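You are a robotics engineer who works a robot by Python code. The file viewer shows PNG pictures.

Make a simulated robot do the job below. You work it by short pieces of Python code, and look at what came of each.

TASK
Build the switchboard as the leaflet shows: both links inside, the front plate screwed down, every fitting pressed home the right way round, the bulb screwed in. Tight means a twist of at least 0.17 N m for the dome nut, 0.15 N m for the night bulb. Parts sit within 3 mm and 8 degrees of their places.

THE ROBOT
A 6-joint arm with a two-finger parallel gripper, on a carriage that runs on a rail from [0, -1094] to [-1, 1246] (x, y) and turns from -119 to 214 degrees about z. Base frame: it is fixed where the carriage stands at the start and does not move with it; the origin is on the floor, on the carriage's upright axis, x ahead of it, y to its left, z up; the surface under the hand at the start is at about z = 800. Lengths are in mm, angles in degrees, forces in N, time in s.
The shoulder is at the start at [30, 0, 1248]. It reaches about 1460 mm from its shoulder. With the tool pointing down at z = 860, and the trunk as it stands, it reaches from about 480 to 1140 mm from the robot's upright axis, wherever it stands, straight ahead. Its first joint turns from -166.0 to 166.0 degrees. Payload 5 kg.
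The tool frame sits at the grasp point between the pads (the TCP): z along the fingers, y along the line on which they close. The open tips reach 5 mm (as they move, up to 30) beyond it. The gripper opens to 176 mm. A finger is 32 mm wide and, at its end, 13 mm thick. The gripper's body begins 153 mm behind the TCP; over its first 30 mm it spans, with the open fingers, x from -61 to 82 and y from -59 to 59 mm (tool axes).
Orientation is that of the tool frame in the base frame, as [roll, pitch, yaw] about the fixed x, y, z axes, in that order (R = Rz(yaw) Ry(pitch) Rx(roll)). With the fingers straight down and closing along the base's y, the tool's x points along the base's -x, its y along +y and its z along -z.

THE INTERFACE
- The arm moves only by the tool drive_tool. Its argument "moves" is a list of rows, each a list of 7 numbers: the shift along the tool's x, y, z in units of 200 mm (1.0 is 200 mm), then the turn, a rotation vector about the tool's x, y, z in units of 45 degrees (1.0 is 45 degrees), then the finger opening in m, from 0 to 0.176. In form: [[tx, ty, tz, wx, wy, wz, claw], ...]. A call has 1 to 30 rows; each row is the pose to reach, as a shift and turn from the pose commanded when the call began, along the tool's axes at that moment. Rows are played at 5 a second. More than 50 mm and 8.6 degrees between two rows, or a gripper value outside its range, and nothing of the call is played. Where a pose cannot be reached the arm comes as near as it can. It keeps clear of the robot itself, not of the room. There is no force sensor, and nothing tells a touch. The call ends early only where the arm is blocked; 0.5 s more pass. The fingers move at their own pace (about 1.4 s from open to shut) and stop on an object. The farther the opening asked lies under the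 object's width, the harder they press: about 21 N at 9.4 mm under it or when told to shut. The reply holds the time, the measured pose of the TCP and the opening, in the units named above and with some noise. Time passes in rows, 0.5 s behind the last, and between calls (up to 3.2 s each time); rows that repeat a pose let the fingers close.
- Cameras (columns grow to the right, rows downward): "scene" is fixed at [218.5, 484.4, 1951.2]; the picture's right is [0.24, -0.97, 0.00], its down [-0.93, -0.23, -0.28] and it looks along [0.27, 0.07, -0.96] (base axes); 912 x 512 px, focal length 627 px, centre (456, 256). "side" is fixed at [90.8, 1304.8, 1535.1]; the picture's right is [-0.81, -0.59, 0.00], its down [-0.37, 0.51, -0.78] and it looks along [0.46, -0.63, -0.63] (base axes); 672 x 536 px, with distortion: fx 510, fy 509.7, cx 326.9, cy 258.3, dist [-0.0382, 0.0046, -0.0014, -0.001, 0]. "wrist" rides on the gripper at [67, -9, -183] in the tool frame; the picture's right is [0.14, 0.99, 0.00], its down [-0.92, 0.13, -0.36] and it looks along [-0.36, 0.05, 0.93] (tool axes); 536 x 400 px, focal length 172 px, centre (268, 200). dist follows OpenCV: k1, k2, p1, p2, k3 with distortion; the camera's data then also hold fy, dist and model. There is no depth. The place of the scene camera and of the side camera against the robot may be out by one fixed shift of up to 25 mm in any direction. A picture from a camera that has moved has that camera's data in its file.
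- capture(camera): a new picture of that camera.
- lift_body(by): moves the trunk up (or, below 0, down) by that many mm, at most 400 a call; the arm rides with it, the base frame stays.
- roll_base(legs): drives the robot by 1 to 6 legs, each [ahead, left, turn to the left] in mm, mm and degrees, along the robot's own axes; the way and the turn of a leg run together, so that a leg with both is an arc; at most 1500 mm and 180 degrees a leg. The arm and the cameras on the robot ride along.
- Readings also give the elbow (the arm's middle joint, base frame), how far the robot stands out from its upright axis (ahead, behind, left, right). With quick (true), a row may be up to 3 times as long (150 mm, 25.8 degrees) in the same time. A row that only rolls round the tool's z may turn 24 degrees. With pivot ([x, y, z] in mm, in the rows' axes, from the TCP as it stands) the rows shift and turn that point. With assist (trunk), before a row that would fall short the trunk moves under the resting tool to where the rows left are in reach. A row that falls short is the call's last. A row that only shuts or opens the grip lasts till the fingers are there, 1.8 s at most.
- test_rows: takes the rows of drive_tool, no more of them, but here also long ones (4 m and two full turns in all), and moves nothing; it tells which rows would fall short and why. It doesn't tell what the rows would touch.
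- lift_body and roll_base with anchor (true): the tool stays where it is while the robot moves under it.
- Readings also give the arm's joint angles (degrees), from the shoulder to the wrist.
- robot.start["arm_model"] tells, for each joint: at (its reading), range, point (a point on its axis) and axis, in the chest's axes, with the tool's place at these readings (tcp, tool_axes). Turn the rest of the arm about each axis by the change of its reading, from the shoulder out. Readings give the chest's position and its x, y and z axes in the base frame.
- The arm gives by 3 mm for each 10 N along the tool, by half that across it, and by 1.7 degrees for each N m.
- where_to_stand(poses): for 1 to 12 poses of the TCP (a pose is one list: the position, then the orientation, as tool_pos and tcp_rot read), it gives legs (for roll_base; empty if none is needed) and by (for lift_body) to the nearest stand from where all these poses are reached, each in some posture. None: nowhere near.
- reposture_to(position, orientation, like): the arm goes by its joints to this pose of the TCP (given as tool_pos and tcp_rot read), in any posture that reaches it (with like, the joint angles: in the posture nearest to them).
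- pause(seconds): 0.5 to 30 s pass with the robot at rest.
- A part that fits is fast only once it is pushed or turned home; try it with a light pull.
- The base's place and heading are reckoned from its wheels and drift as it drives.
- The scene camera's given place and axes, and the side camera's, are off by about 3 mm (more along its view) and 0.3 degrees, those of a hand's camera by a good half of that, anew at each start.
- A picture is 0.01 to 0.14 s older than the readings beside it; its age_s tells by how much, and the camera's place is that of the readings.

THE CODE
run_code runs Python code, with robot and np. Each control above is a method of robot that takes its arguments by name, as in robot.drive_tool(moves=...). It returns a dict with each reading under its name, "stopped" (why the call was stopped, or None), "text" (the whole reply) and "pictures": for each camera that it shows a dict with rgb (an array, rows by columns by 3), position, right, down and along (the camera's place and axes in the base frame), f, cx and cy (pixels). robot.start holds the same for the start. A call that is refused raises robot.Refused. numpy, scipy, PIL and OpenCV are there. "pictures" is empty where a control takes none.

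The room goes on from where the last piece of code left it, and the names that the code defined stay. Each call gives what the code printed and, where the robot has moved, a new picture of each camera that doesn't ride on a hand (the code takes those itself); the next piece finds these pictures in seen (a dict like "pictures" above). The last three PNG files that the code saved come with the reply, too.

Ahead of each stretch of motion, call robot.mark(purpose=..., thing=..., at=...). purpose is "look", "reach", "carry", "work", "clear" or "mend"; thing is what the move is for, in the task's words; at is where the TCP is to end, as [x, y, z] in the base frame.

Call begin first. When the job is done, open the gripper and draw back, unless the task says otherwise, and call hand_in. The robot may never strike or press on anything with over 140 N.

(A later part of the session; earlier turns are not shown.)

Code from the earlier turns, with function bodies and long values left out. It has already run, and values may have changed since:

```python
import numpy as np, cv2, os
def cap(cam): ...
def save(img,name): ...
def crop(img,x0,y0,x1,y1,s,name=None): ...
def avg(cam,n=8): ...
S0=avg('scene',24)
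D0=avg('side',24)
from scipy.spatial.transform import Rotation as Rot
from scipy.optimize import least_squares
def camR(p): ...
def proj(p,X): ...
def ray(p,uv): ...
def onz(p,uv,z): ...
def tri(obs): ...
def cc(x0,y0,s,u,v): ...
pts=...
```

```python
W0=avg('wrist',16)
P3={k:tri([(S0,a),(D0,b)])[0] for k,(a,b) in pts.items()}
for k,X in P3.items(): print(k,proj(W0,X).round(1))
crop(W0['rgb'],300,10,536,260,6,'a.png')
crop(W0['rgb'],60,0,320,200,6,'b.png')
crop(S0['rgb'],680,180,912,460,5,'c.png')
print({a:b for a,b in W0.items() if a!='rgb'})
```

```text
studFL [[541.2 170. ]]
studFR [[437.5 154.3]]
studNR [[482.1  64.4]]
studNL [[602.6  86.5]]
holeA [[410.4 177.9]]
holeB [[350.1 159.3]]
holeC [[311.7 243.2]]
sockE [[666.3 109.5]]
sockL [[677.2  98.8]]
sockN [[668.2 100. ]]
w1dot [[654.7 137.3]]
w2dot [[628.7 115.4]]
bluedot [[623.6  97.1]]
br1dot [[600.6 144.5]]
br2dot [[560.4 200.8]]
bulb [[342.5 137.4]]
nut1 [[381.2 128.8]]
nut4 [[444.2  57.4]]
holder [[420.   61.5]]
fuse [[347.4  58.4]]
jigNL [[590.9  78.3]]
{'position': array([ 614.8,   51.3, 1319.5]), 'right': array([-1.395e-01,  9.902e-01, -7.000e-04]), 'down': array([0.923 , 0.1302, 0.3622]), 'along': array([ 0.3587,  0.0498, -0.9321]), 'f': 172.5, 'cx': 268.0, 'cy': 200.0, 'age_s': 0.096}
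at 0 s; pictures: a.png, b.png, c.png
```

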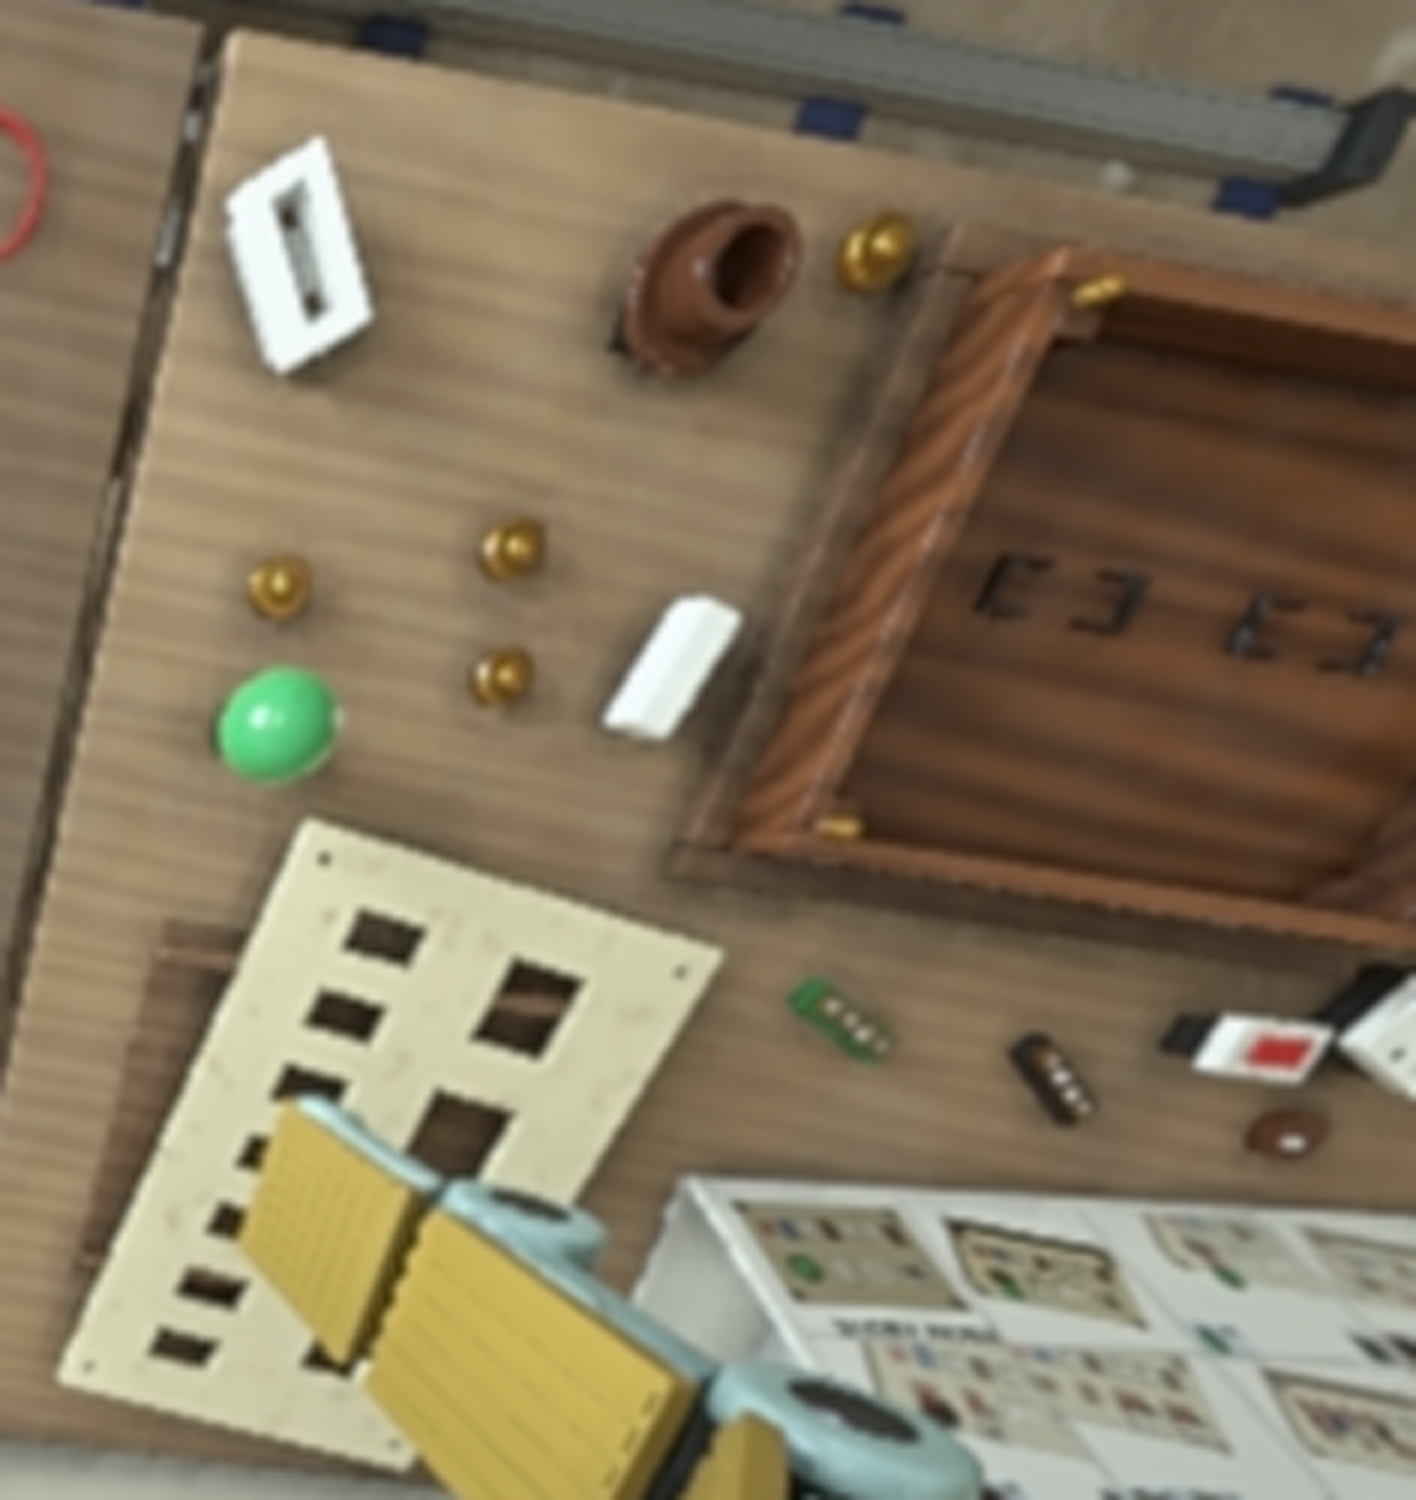

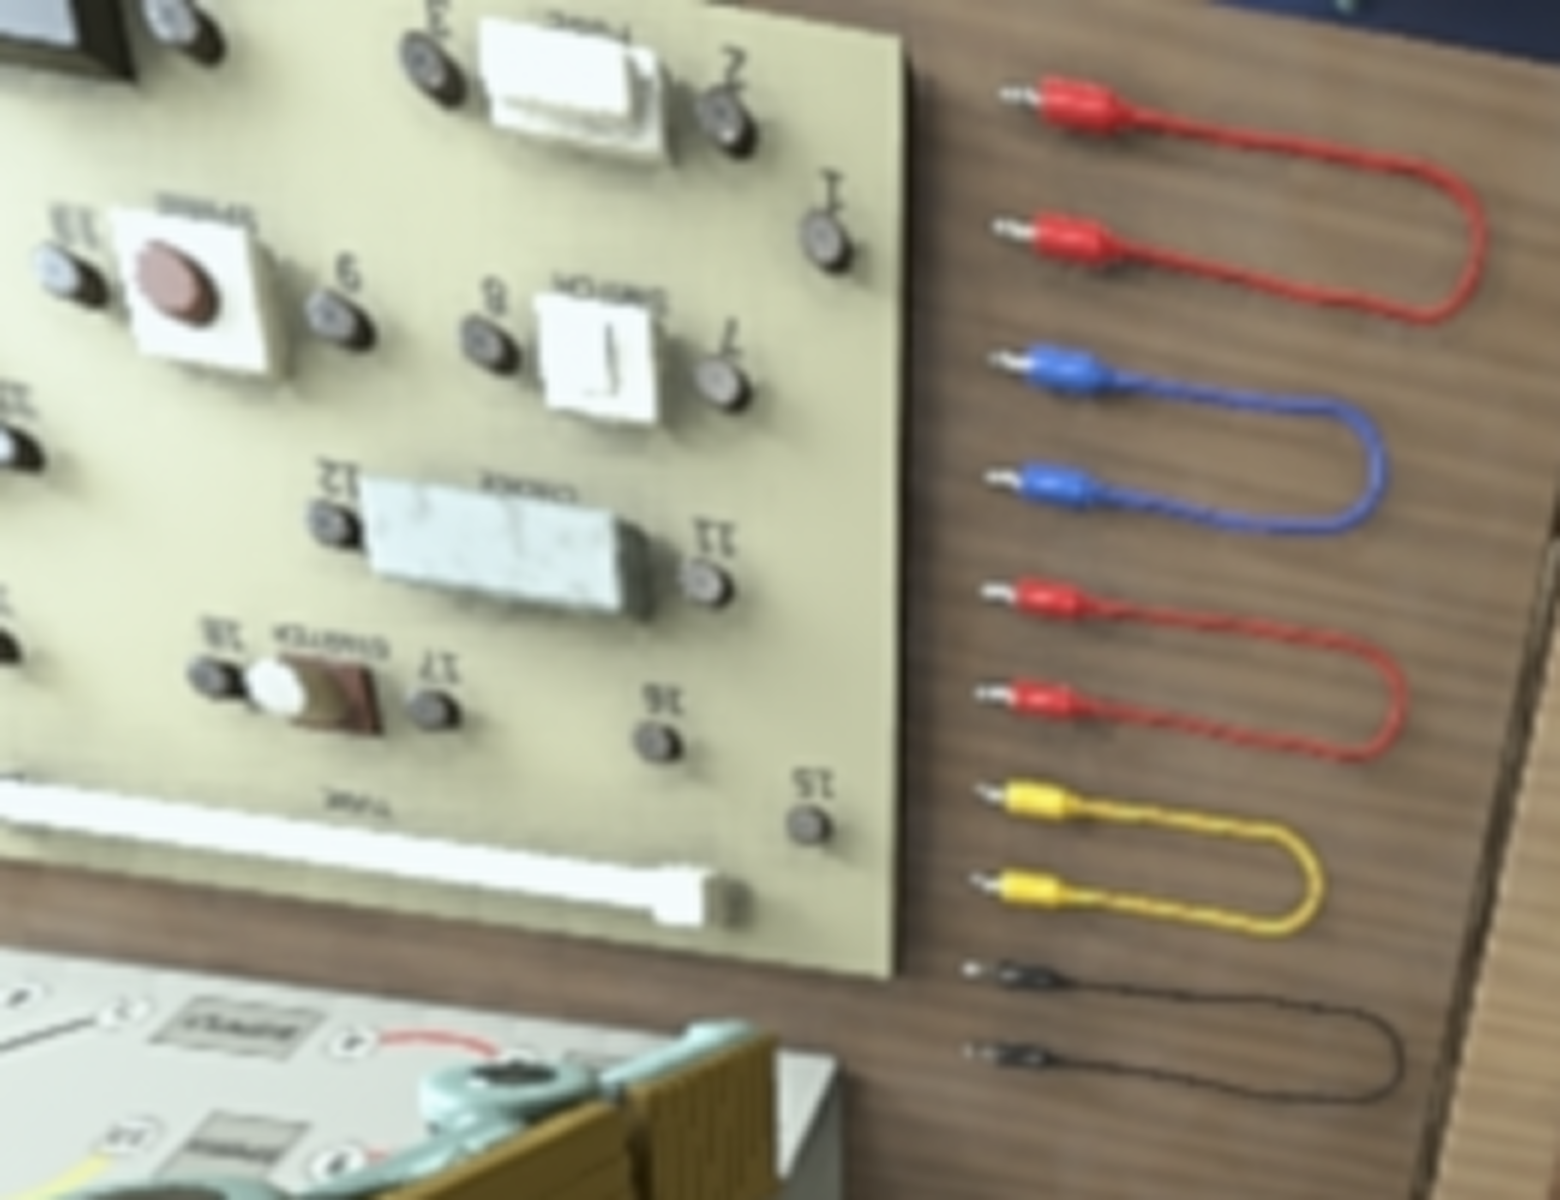

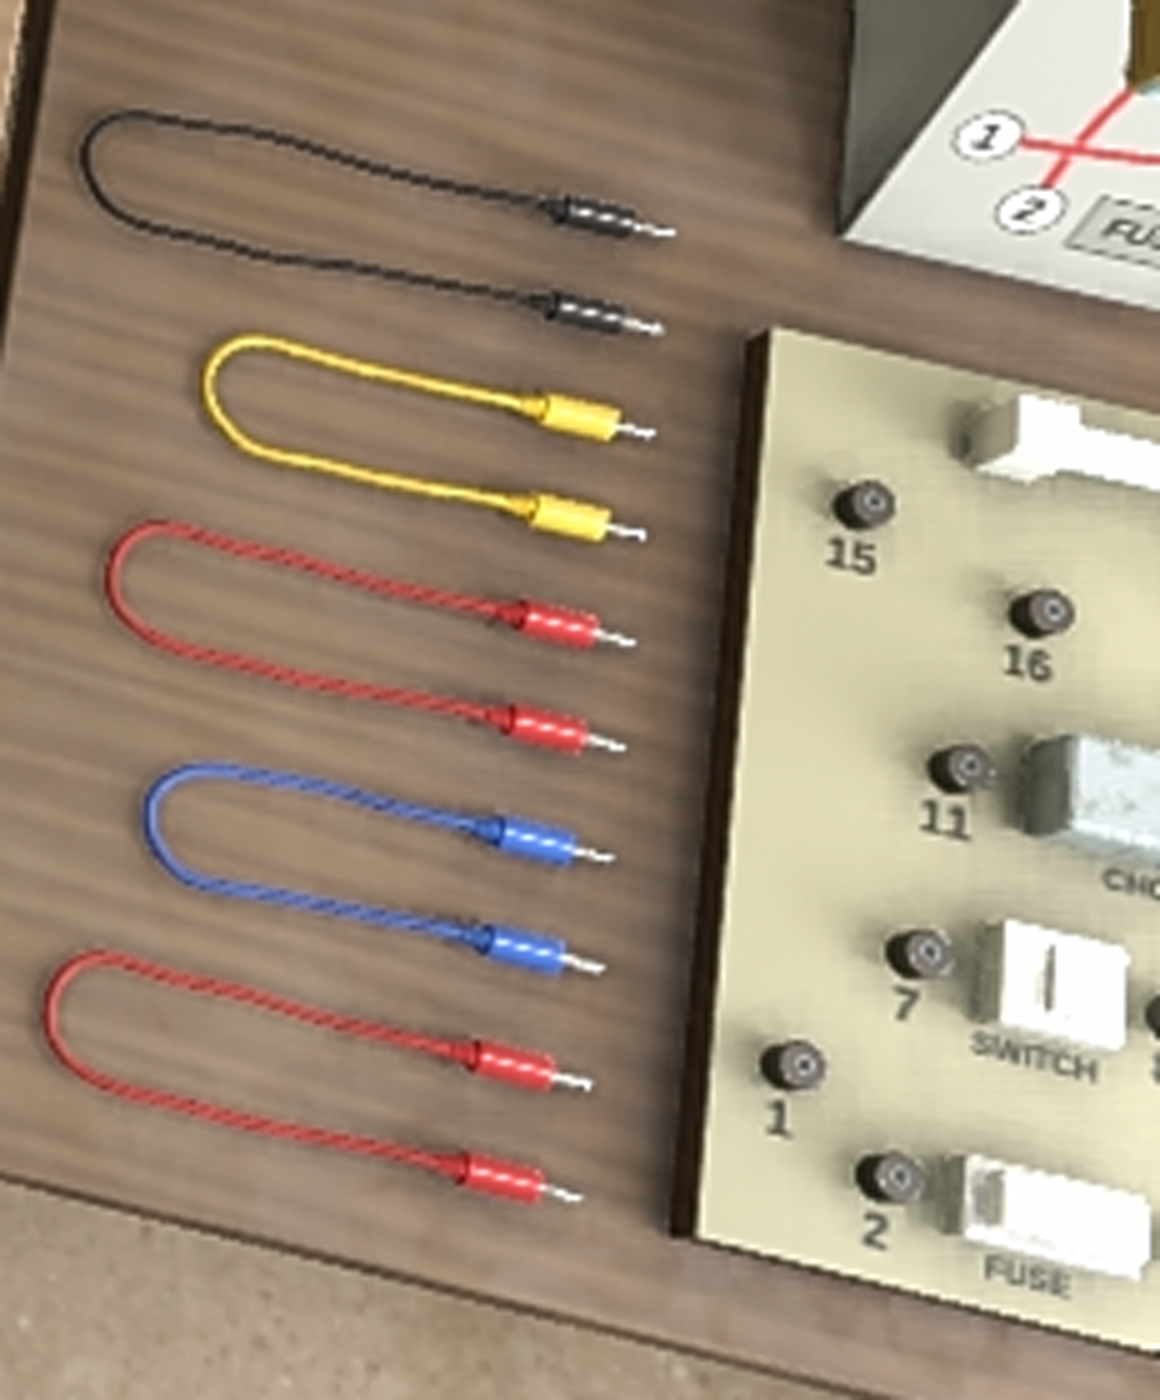

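```python
def avg(cam,n=8):
    rs=[robot.capture(camera=cam) for i in range(n)]
    ps=[r['pictures'][cam] for r in rs]
    p=dict(ps[-1]); p['rgb']=np.mean([q['rgb'].astype(float) for q in ps],axis=0)
    for k in ('position','right','down','along'):
        p[k]=np.mean([q[k] for q in ps],axis=0)
    p['sd']=np.std([q['position'] for q in ps],axis=0)
    p['cam']=cam
    return p
r=robot.capture(camera='wrist'); print(r.keys(), r['text'])
W0=avg('wrist',16); print(W0['position'],W0['sd'])
S0['cam']='scene'; D0['cam']='side'
OBS=[]
for k,(a,b) in pts.items():
    if k in('fuse','nut1','nut4'): continue
    sg=0.5 if k.startswith('stud') or k in('jigNL',) else 0.25
    OBS.append((k,S0,a,sg)); OBS.append((k,D0,b,sg))
w=lambda u,v: cc(300,10,6,u,v)
OBS+=[('holeA',W0,w(681,971),.2),('holeB',W0,w(323,858),.2),('holeC',W0,w(89,1365),.2),('holeD',W0,w(394,1444),.3),
('holeD',S0,cc(480,50,4,354,104),.25),('bulb',W0,w(277,724),.3),('holder',W0,w(751,261),.4),('studFR',W0,w(852,827),.6),('studNR',W0,w(1112,287),.6)]
w2=lambda u,v: cc(60,0,6,u,v); s2=lambda u,v: cc(680,180,5,u,v)
for k,a,b in [('t15',(807,824),(872,501)),('t16',(655,742),(1051,610)),('t11',(705,580),(968,766)),('t7',(719,380),(929,953)),('t1',(824,237),(803,1066)),('t2',(722,117),(899,1177)),('bc',(893,976),(771,327)),('bn',(901,38),(697,1236))]:
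    OBS+=[(k,W0,w2(*a),.3),(k,S0,s2(*b),.3)]
def corr(p,x):
    q=dict(p); c=p['cam']
    R=camR(p)
    if c=='scene': dp=x[0:3]+x[3:6]; dr=x[6:9]; R2=R@Rot.from_rotvec(np.radians(dr)).as_matrix().T
    elif c=='side': dp=x[0:3]+x[9:12]; dr=x[12:15]; R2=R@Rot.from_rotvec(np.radians(dr)).as_matrix().T
    else: dp=R.T@x[15:18]; R2=Rot.from_rotvec(np.radians(x[18:21])).as_matrix().T@R
    q['position']=p['position']+dp; q['right'],q['down'],q['along']=R2
    return q
def bundle(OBS,verbose=True):
    names=sorted(set(o[0] for o in OBS))
    X0=np.array([tri([(o[1],o[2]) for o in OBS if o[0]==n])[0] for n in names])
    sig=np.r_[[15]*3,[2]*3,[.2]*3,[2]*3,[.2]*3,[1.2]*3,[.12]*3]
    def f(z):
        x=z[:21]; X=z[21:].reshape(-1,3); r=[x/sig]; cache={}
        for n,p,uv,s in OBS:
            if id(p) not in cache: cache[id(p)]=corr(p,x)
            r.append((proj(cache[id(p)],X[names.index(n)])[0]-uv)/s)
        return np.concatenate(r)
    s=least_squares(f,np.r_[np.zeros(21),X0.ravel()])
    C=np.linalg.inv(s.jac.T@s.jac); sd=np.sqrt(np.diag(C))
    if verbose:
        print('x',s.x[:21].round(2),'\nsd',sd[:21].round(2),'cost',2*s.cost,len(s.fun)-len(s.x))
        for i,n in enumerate(names): print(n,s.x[21+3*i:24+3*i].round(1),sd[21+3*i:24+3*i].round(1))
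    return s.x[:21],dict(zip(names,s.x[21:].reshape(-1,3))),s
CX,PB,sol=bundle(OBS)
```

```text
dict_keys(['stopped', 'text', 'taken', 'pictures']) taken
[ 614.8   51.3 1319.5] [0.00000000e+00 1.42108547e-14 0.00000000e+00]
x [-1.584e+01  8.600e+00 -9.110e+00 -2.700e-01 -3.100e-01 -1.280e+00
  3.000e-02  3.000e-02  7.000e-02 -1.000e-02  4.600e-01  1.120e+00
  5.000e-02  1.300e-01  1.000e-02 -7.000e-02  1.100e-01 -2.000e-02
 -4.000e-02 -1.000e-01 -1.000e-02] 
sd [3.97 5.   3.24 1.72 1.93 1.8  0.13 0.13 0.1  1.73 1.95 1.8  0.15 0.14
 0.11 1.2  1.2  1.2  0.1  0.11 0.09] cost 19.958188649273577 41
bc [ 718.2 -109.2  814.7] [2.1 2.5 4.7]
bluedot [399.6 893.  833.9] [2.4 4.3 3. ]
bn [ 378.  -110.6  816. ] [2.1 1.9 3.3]
br1dot [504.  929.9 833.2] [2.2 4.4 3.1]
br2dot [662.6 945.9 832.3] [2.2 4.5 3.2]
bulb [582.5 246.  848.4] [1.6 2.  3.1]
holder [403.6 374.8 840.9] [2.  2.5 2.9]
holeA [661.3 487.9 816.8] [1.7 2.9 3. ]
holeB [634.1 297.8 816.5] [1.6 2.1 3.2]
holeC [923.4 255.7 815.4] [2.5 2.  3.4]
holeD [951.1 446.2 815. ] [2.6 2.7 3.5]
jigNL [364.9 822.1 809.2] [2.5 4.1 3.2]
sockE [ 405.6 1033.9  826.9] [2.5 4.8 3.3]
sockL [ 381.7 1037.7  826.9] [2.5 4.8 3.3]
sockN [ 386.9 1019.   826.7] [2.5 4.7 3.3]
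studFL [587.4 791.9 852.7] [2.2 4.  3.1]
studFR [587.6 500.  853.3] [1.8 3.  2.9]
studNL [396.1 793.1 853.8] [2.4 4.  3. ]
studNR [396.4 500.  853.1] [2.1 3.  2.8]
t1 [ 443.  -135.4  826.5] [1.9 2.  3.4]
t11 [ 563.3 -184.1  827.5] [1.7 2.5 3.9]
t15 [ 653.6 -143.6  827.9] [1.8 2.6 4.3]
t16 [ 628.8 -209.9  826.6] [1.8 2.9 4.4]
t2 [ 413.3 -171.2  826.1] [2.  2.1 3.3]
t7 [ 493.2 -175.8  826.3] [1.8 2.2 3.5]
w1dot [ 468.6 1053.5  833.4] [2.4 4.9 3.3]
w2dot [432.7 941.  833.4] [2.4 4.5 3.1]
at 0 s; pictures: none, as the robot has not moved
```

```python
S=corr(S0,CX); D=corr(D0,CX)
BL,e=tri([(S,cc(270,0,6,122,688)),(D,cc(50,100,5,523,1158))]); print(BL,e)
BR,e=tri([(S,cc(270,0,6,1358,873)),(D,cc(50,100,5,1160,618))]); print(BR,e)
p1,e=tri([(S,cc(270,0,6,1443,68)),(D,cc(50,100,5,878,120))]); print(p1,e)
u=(BR-BL)/np.linalg.norm(BR-BL); v=p1-BL; v-=u*(v@u); v/=np.linalg.norm(v); print(u,v,np.linalg.norm(BR-BL))
LF=(BL,u,v)
def warp_plane(p,O,u,v,a0,a1,b0,b1,s,interp=cv2.INTER_LANCZOS4):
    a=np.arange(a0,a1,1/s)+.5/s; b=np.arange(b1,b0,-1/s)-.5/s
    A,B=np.meshgrid(a,b); X=O+A[...,None]*u+B[...,None]*v
    uv=proj(p,X.reshape(-1,3)).reshape(*A.shape,2)-0.5
    return cv2.remap(p['rgb'].astype(np.float32),uv[...,0].astype(np.float32),uv[...,1].astype(np.float32),interp)
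def sharp(im,s,k=1.0):
    return im+k*(im-cv2.GaussianBlur(im,(0,0),s))
save(sharp(warp_plane(S,*LF,-5,400,-5,300,4),6),'a.png')
save(sharp(warp_plane(D,*LF,-5,400,-5,300,4),6),'b.png')
save(sharp(warp_plane(S,*LF,190,395,0,100,8),12),'c.png')
```

```text
[732.84693223 973.9380363  803.52881192] [array([-0., -0.]), array([0., 0.])]
[769.29890097 554.09915153 801.54148718] [array([0.01, 0.08]), array([-0.05, -0.03])]
[ 902.99571656  575.15947771 1034.14714711] [array([0.09, 0.52]), array([-0.32, -0.22])]
[ 0.08649733 -0.99624092 -0.00471575] [0.50056011 0.03936689 0.86480624] 421.42304712656187
at 0 s; pictures: a.png, b.png, c.png
```

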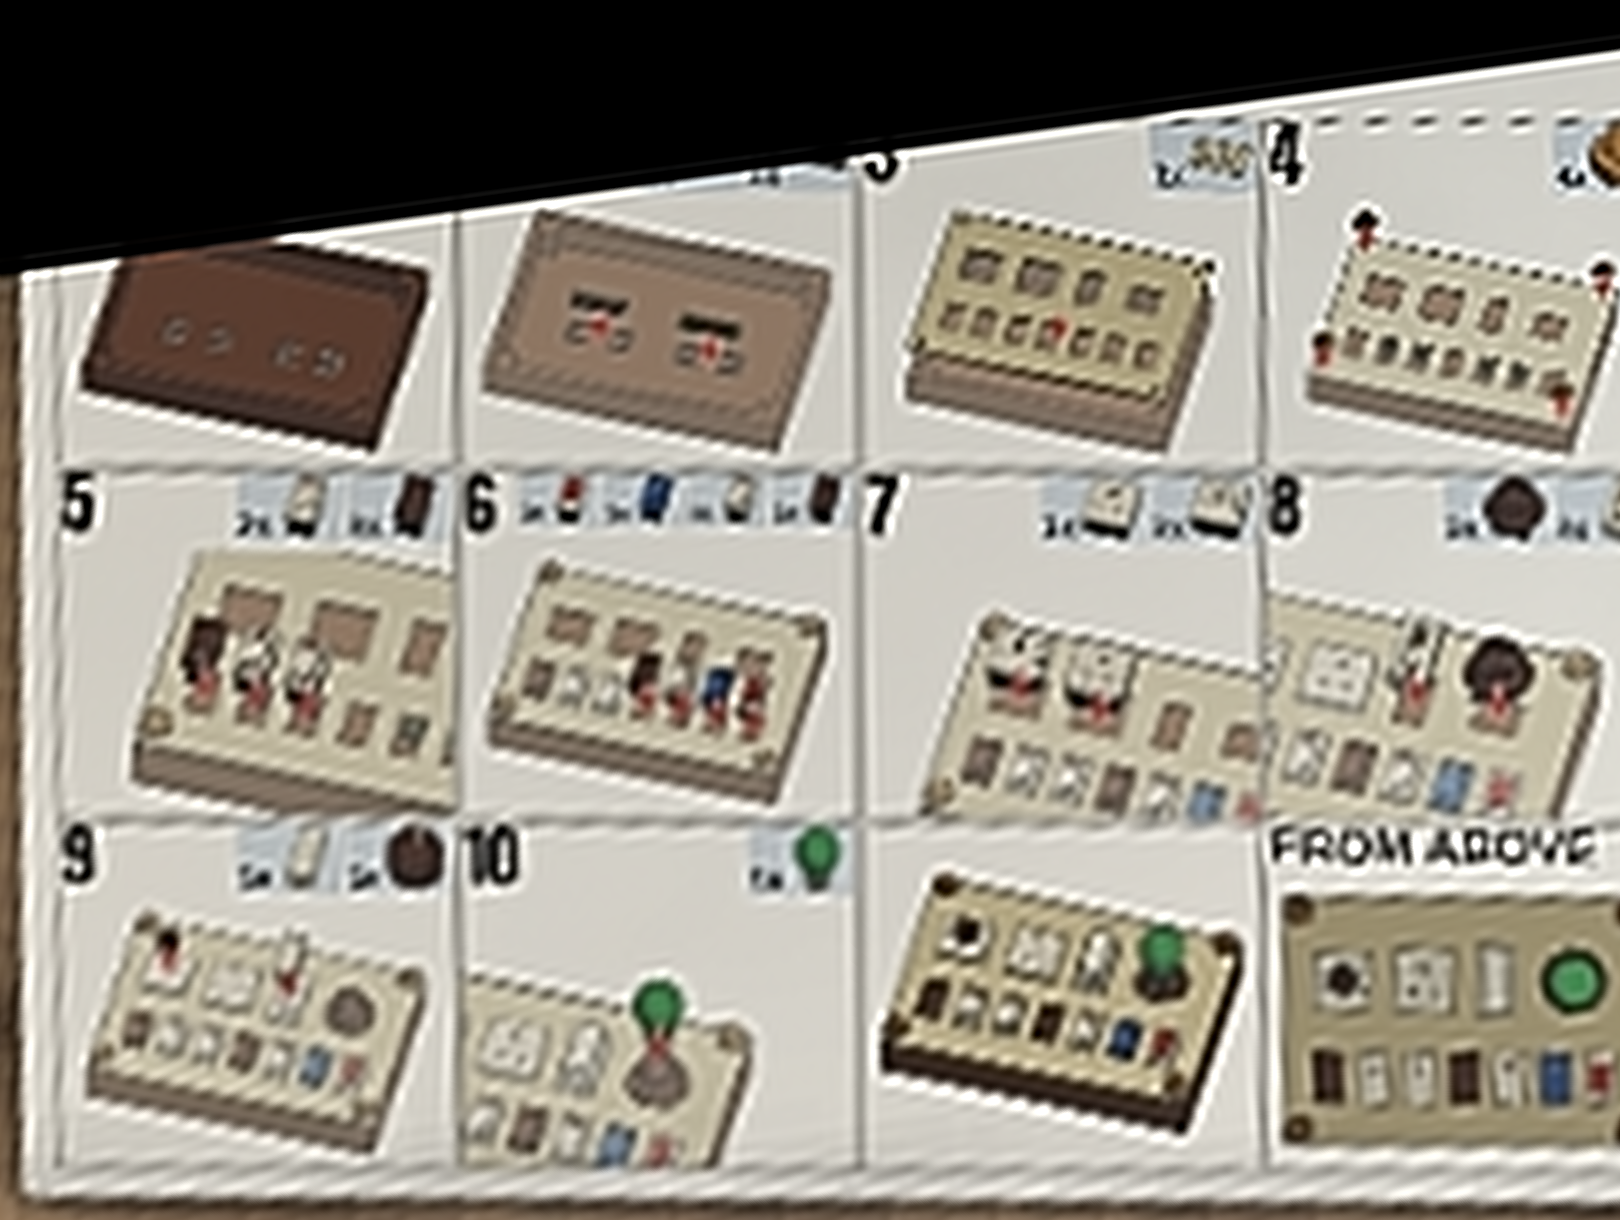

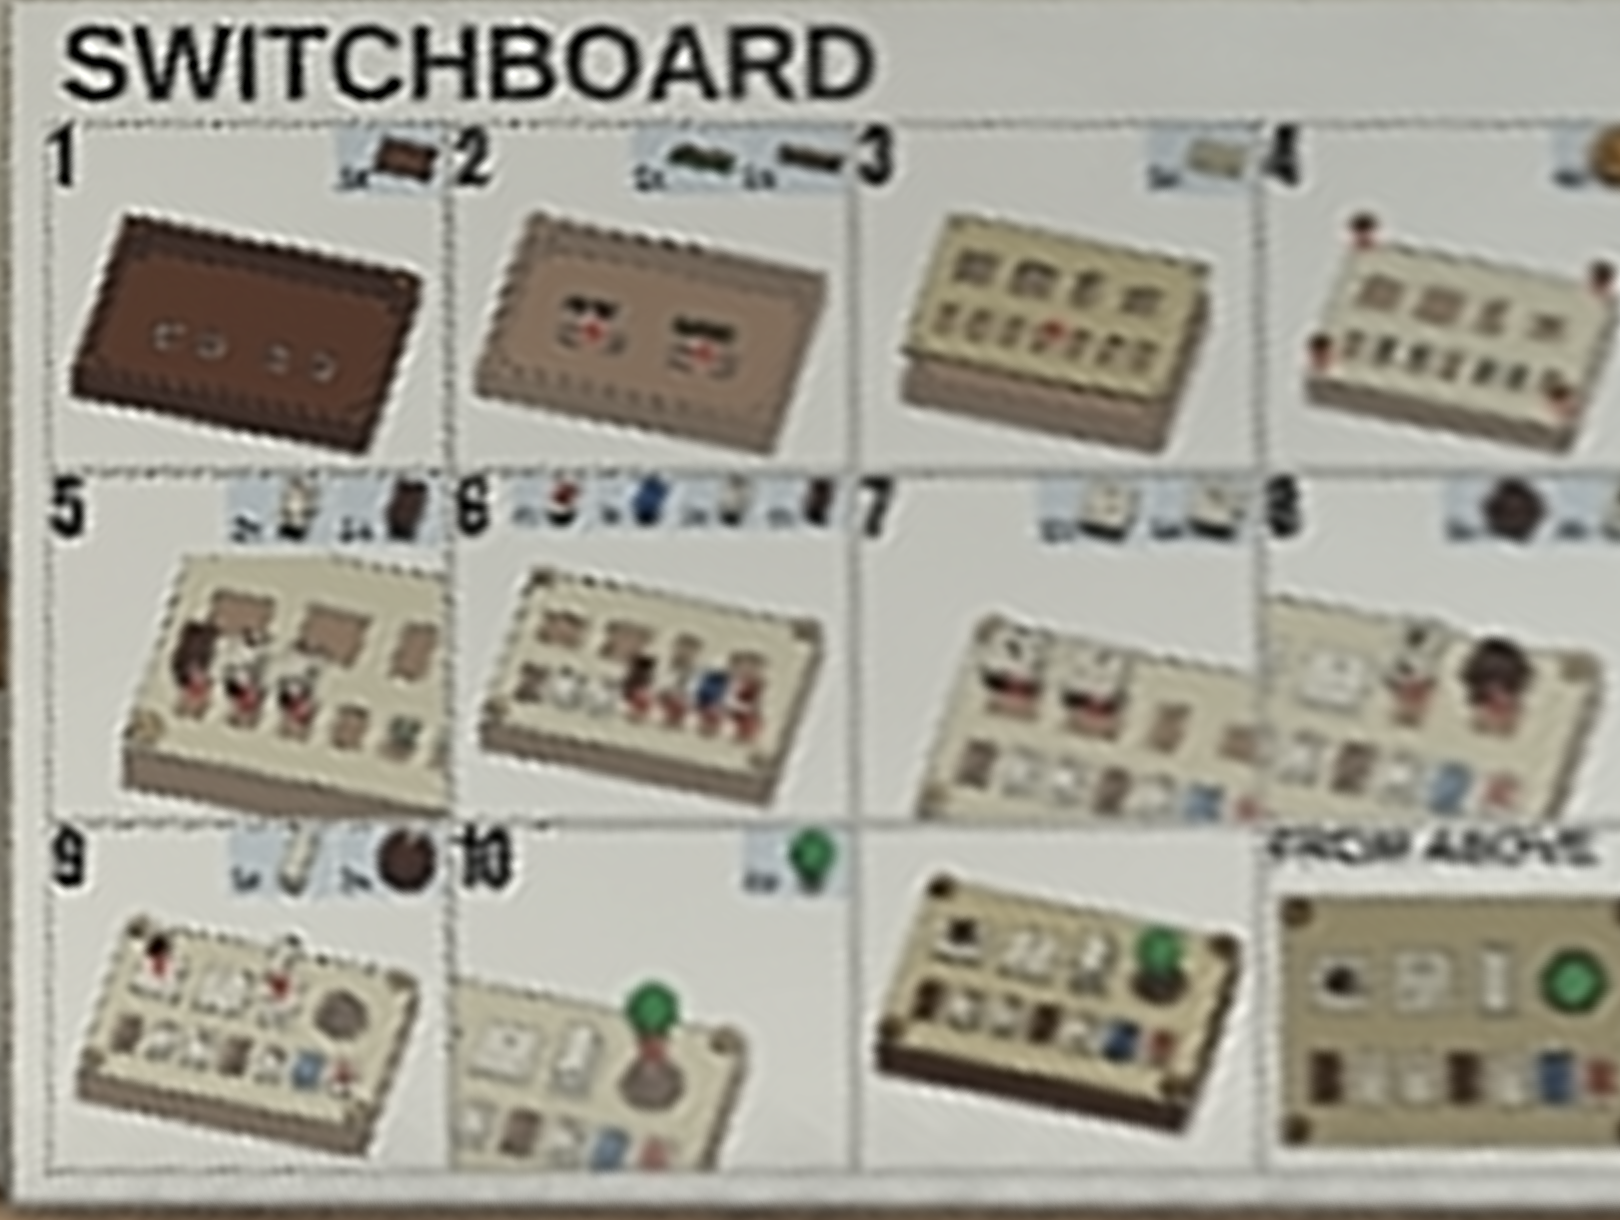

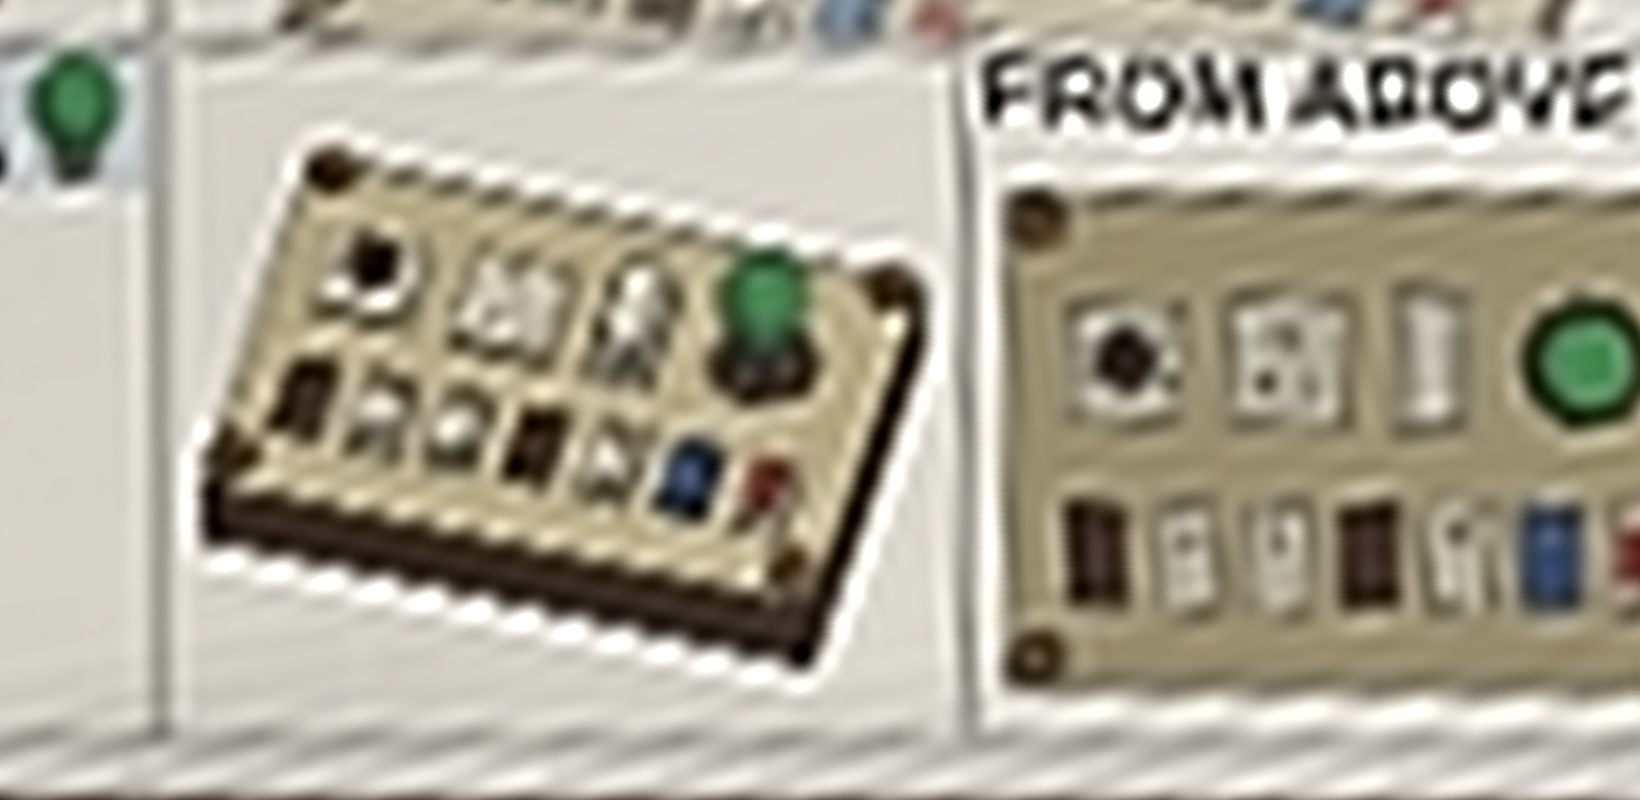

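```python
from PIL import ImageDraw
def top(p,c,z,hw,hh,s,ang=0,grid=10,sh=0):
    # view from above: picture up = +x (turned by ang), picture right = -y
    a=np.radians(ang); v=np.array([np.cos(a),np.sin(a),0]); u=np.array([np.sin(a),-np.cos(a),0])
    im=warp_plane(p,np.array([c[0],c[1],z],float),u,v,-hw,hw,-hh,hh,s,cv2.INTER_CUBIC)
    if sh: im=sharp(im,s*1.5,sh)
    im=np.clip(im,0,255).astype(np.uint8).copy()
    if grid:
        for gx in np.arange(-(hw//grid)*grid,hw+1e-6,grid):
            for gy in np.arange(-(hh//grid)*grid,hh+1e-6,grid):
                x=int(round((gx+hw)*s)); y=int(round((hh-gy)*s))
                big=(gx==0 or gy==0)
                cv2.circle(im,(x,y),2 if big else 1,(255,0,255) if big else (0,255,255),-1)
    return im
A,B,C_,Dd=[PB[k] for k in('holeA','holeB','holeC','holeD')]
pc=(A+B+C_+Dd)/4; upv=(A+Dd-B-C_)/2; pang=np.degrees(np.arctan2(upv[1],upv[0])); print(pc,pang,np.linalg.norm(upv),np.linalg.norm(C_+Dd-A-B)/2)
save(top(S,pc,816,175,125,4,pang),'a.png')
bc=np.mean([PB[k] for k in('studFL','studFR','studNL','studNR')],axis=0); print(bc)
save(top(S,bc,806,180,130,4,0),'b.png')
save(top(D,bc,806,180,130,4,0),'c.png')
```

```text
[792.48750615 371.88665834 815.89590154] 81.78806883346557 192.23921793238702 292.55096360184115
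[491.87702733 646.2698729  853.24320054]
at 0 s; pictures: a.png, b.png, c.png
```

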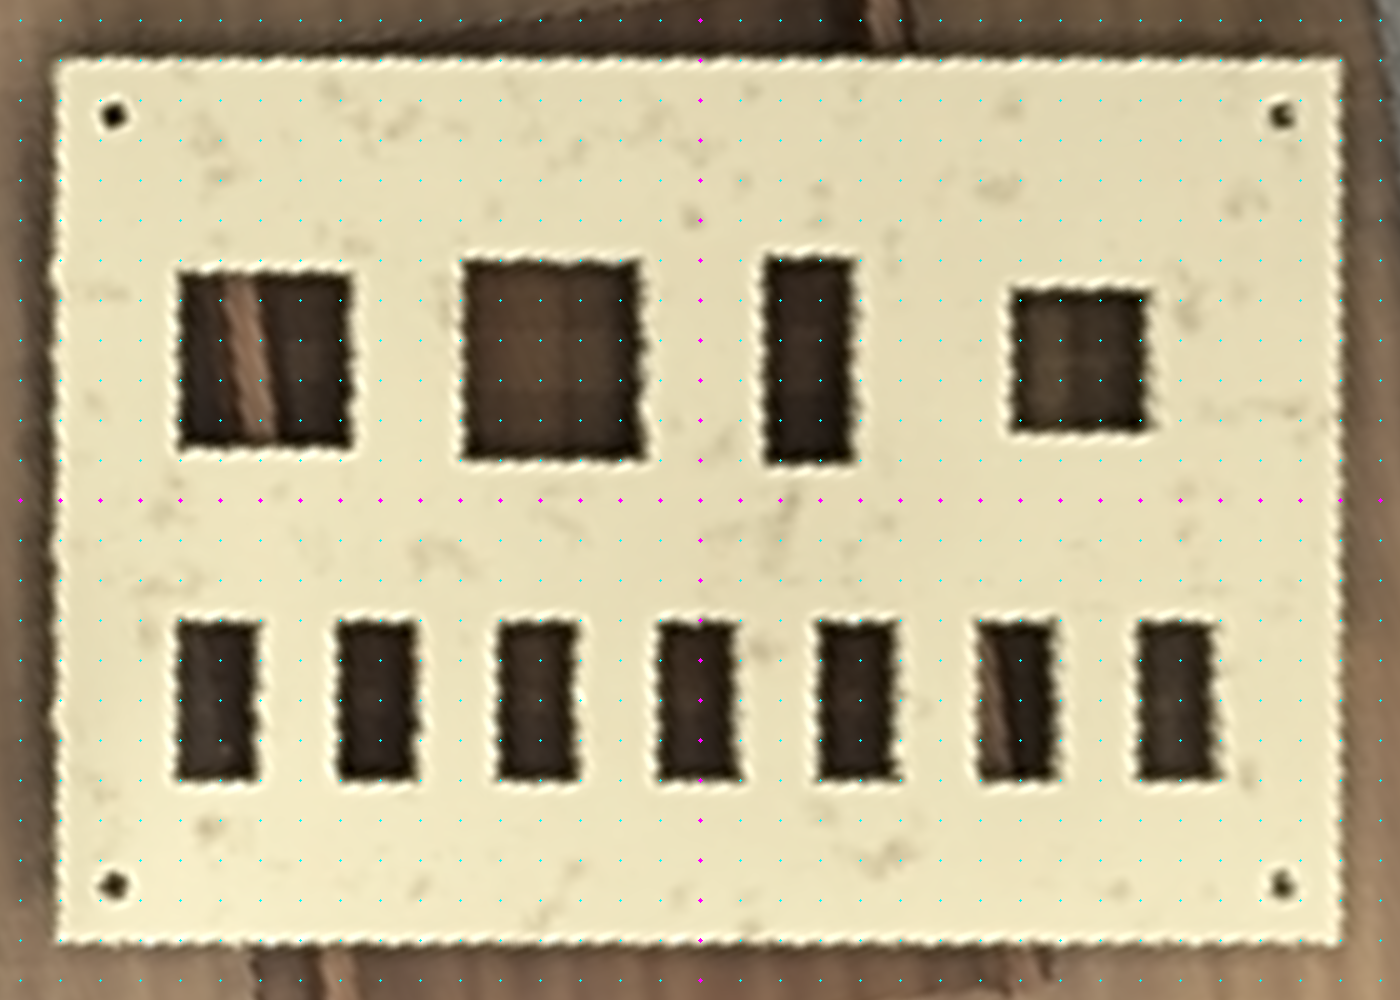

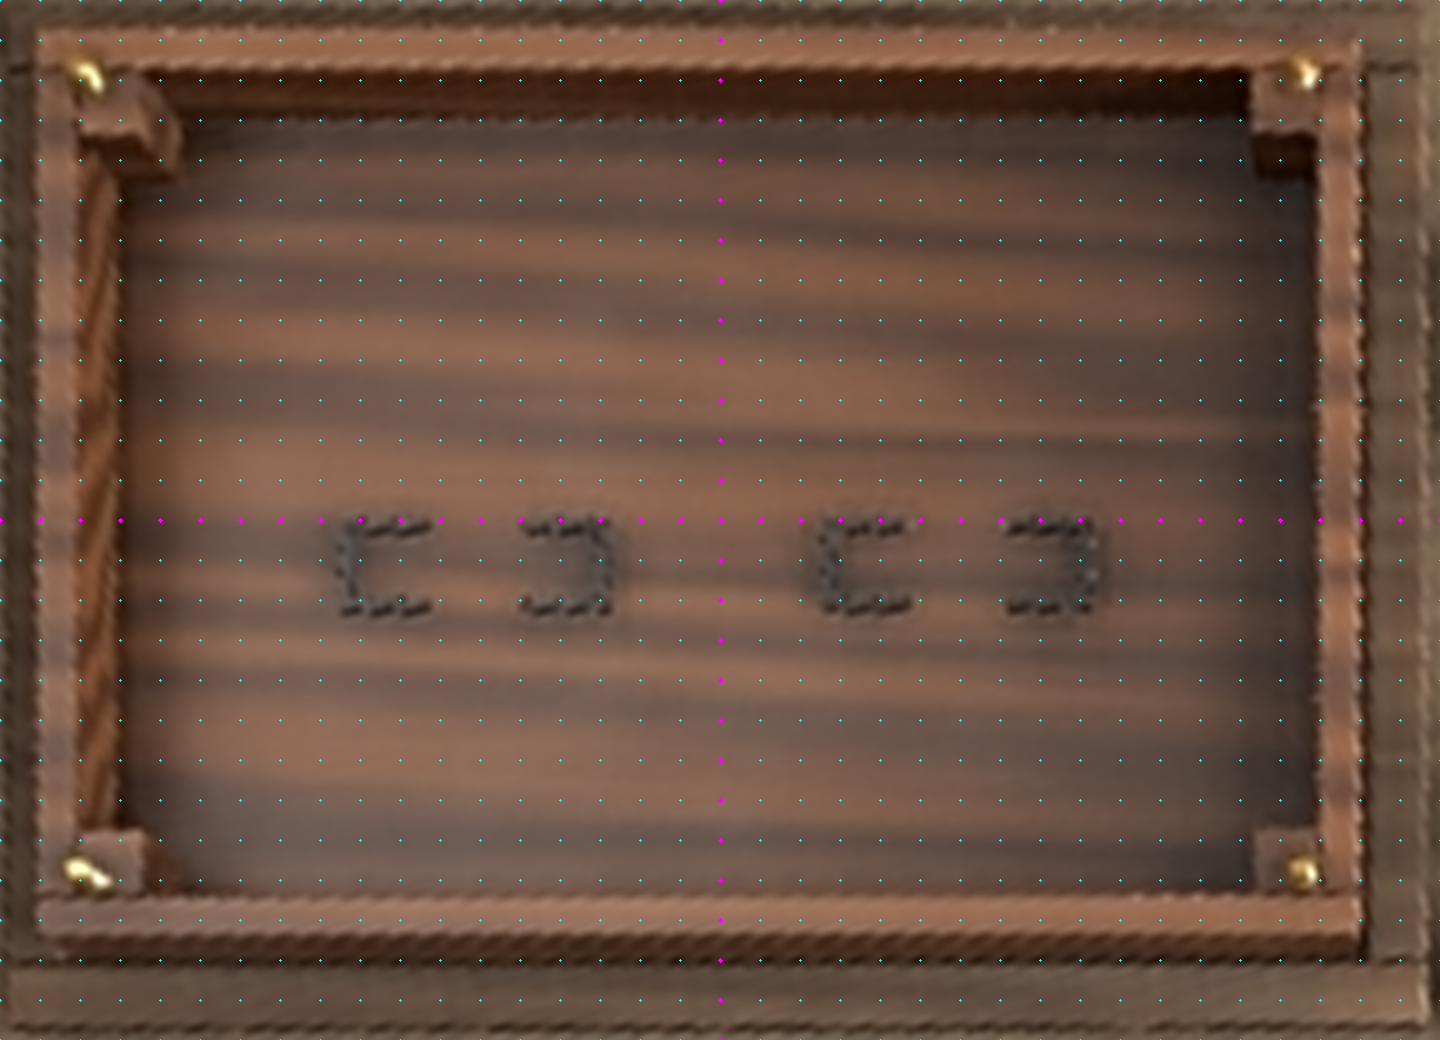

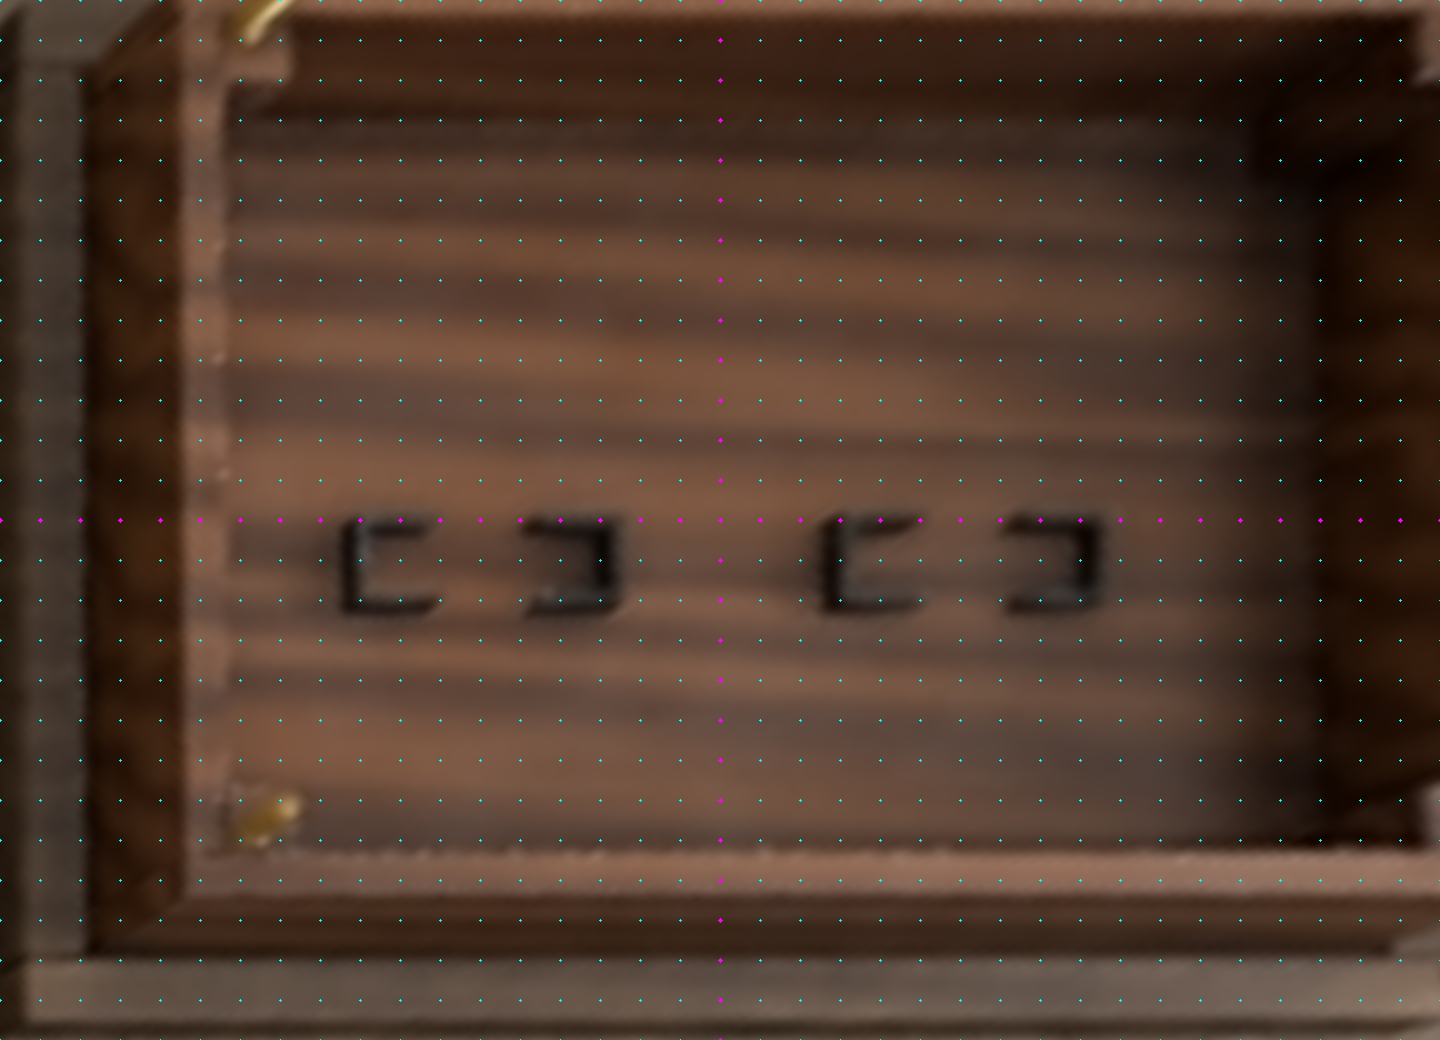

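```python
parts={'W3':((268,87),828),'Br2':((291,147),828),'REG':((327,165),828),'KNOB':((341,141),815),'IND':((367,164),828),'LB':((406,162),809),'LG':((465,183),809),
'W1':((200,219),828),'Br1':((276,218),828),'W2':((249,252),828),'SOC':((201,261),828),'BLU':((276,279),828),'FB':((638,357),828),'HOL':((547,343),828),'FC':((536,269),825),
'N1':((571.5,273),806),'N2':((574.5,300),806),'N3':((628.3,298),806),'N4':((505.6,349.3),806),'BULB':((640,263),848)}
def sheet(ims,nc):
    h,w_,_=ims[0].shape; nr=(len(ims)+nc-1)//nc
    o=np.zeros((nr*h,nc*w_,3),np.uint8)
    for i,im in enumerate(ims): o[i//nc*h:(i//nc+1)*h,i%nc*w_:(i%nc+1)*w_]=im
    return o
def lab(im,t):
    cv2.putText(im,t,(4,16),cv2.FONT_HERSHEY_SIMPLEX,.55,(255,255,0),1,cv2.LINE_AA); return im
PP={k:onz(S,uv,z) for k,(uv,z) in parts.items()}
for k,X in PP.items(): print(k,X.round(1))
save(sheet([lab(top(S,X,X[2],40,40,4),k) for k,X in PP.items()],5),'a.png')
save(sheet([lab(top(D,X,X[2],40,40,4),k) for k,X in PP.items()],5),'b.png')
def Rpsi(psi): return Rot.from_euler('z',psi,degrees=True).as_matrix()@np.diag([-1.,1,-1])
def rpy(R): return Rot.from_matrix(R).as_euler('xyz',degrees=True)
def pose6(p,psi): return [float(v) for v in p]+[float(v) for v in rpy(Rpsi(psi))]
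print(robot.where_to_stand(poses=[pose6([*PP[k][:2],850],0) for k in ('W3','FB','HOL','N4','SOC')]))
print(robot.where_to_stand(poses=[pose6([*PP[k][:2],850],0) for k in ('W3','SOC')]+[pose6([396,500,880],0)]))
```

```text
W3 [ 769.4 1026.8  828. ]
Br2 [654.8 939.9 828. ]
REG [635.6 860.4 828. ]
KNOB [696.8 853.4 815. ]
IND [656.6 786.1 828. ]
LB [687.3 717.9 809. ]
LG [672.6 594.6 809. ]
W1 [ 471.2 1058.7  828. ]
Br1 [508.2 920.6 828. ]
W2 [432.5 947.5 828. ]
SOC [ 394.3 1027.5  828. ]
BLU [395.8 882.2 828. ]
FB [418.1 216.6 828. ]
HOL [402.8 377.4 828. ]
FC [532.1 424.9 825. ]
N1 [546.5 357.7 806. ]
N2 [497.2 342.3 806. ]
N3 [525.3 246.6 806. ]
N4 [377.2 445.3 806. ]
BULB [582.6 246.2 848. ]
{'stopped': None, 'text': 'legs: [[-0.3, 675.4, 0.0]]\nby: 100.0', 'legs': [[-0.3, 675.4, 0.0]], 'by': 100.0, 'pictures': {}}
{'stopped': None, 'text': 'legs: [[-0.3, 750.0, 0.0]]\nby: 0.0', 'legs': [[-0.3, 750.0, 0.0]], 'by': 0.0, 'pictures': {}}
at 0 s; pictures: scene, side, a.png, b.png
```

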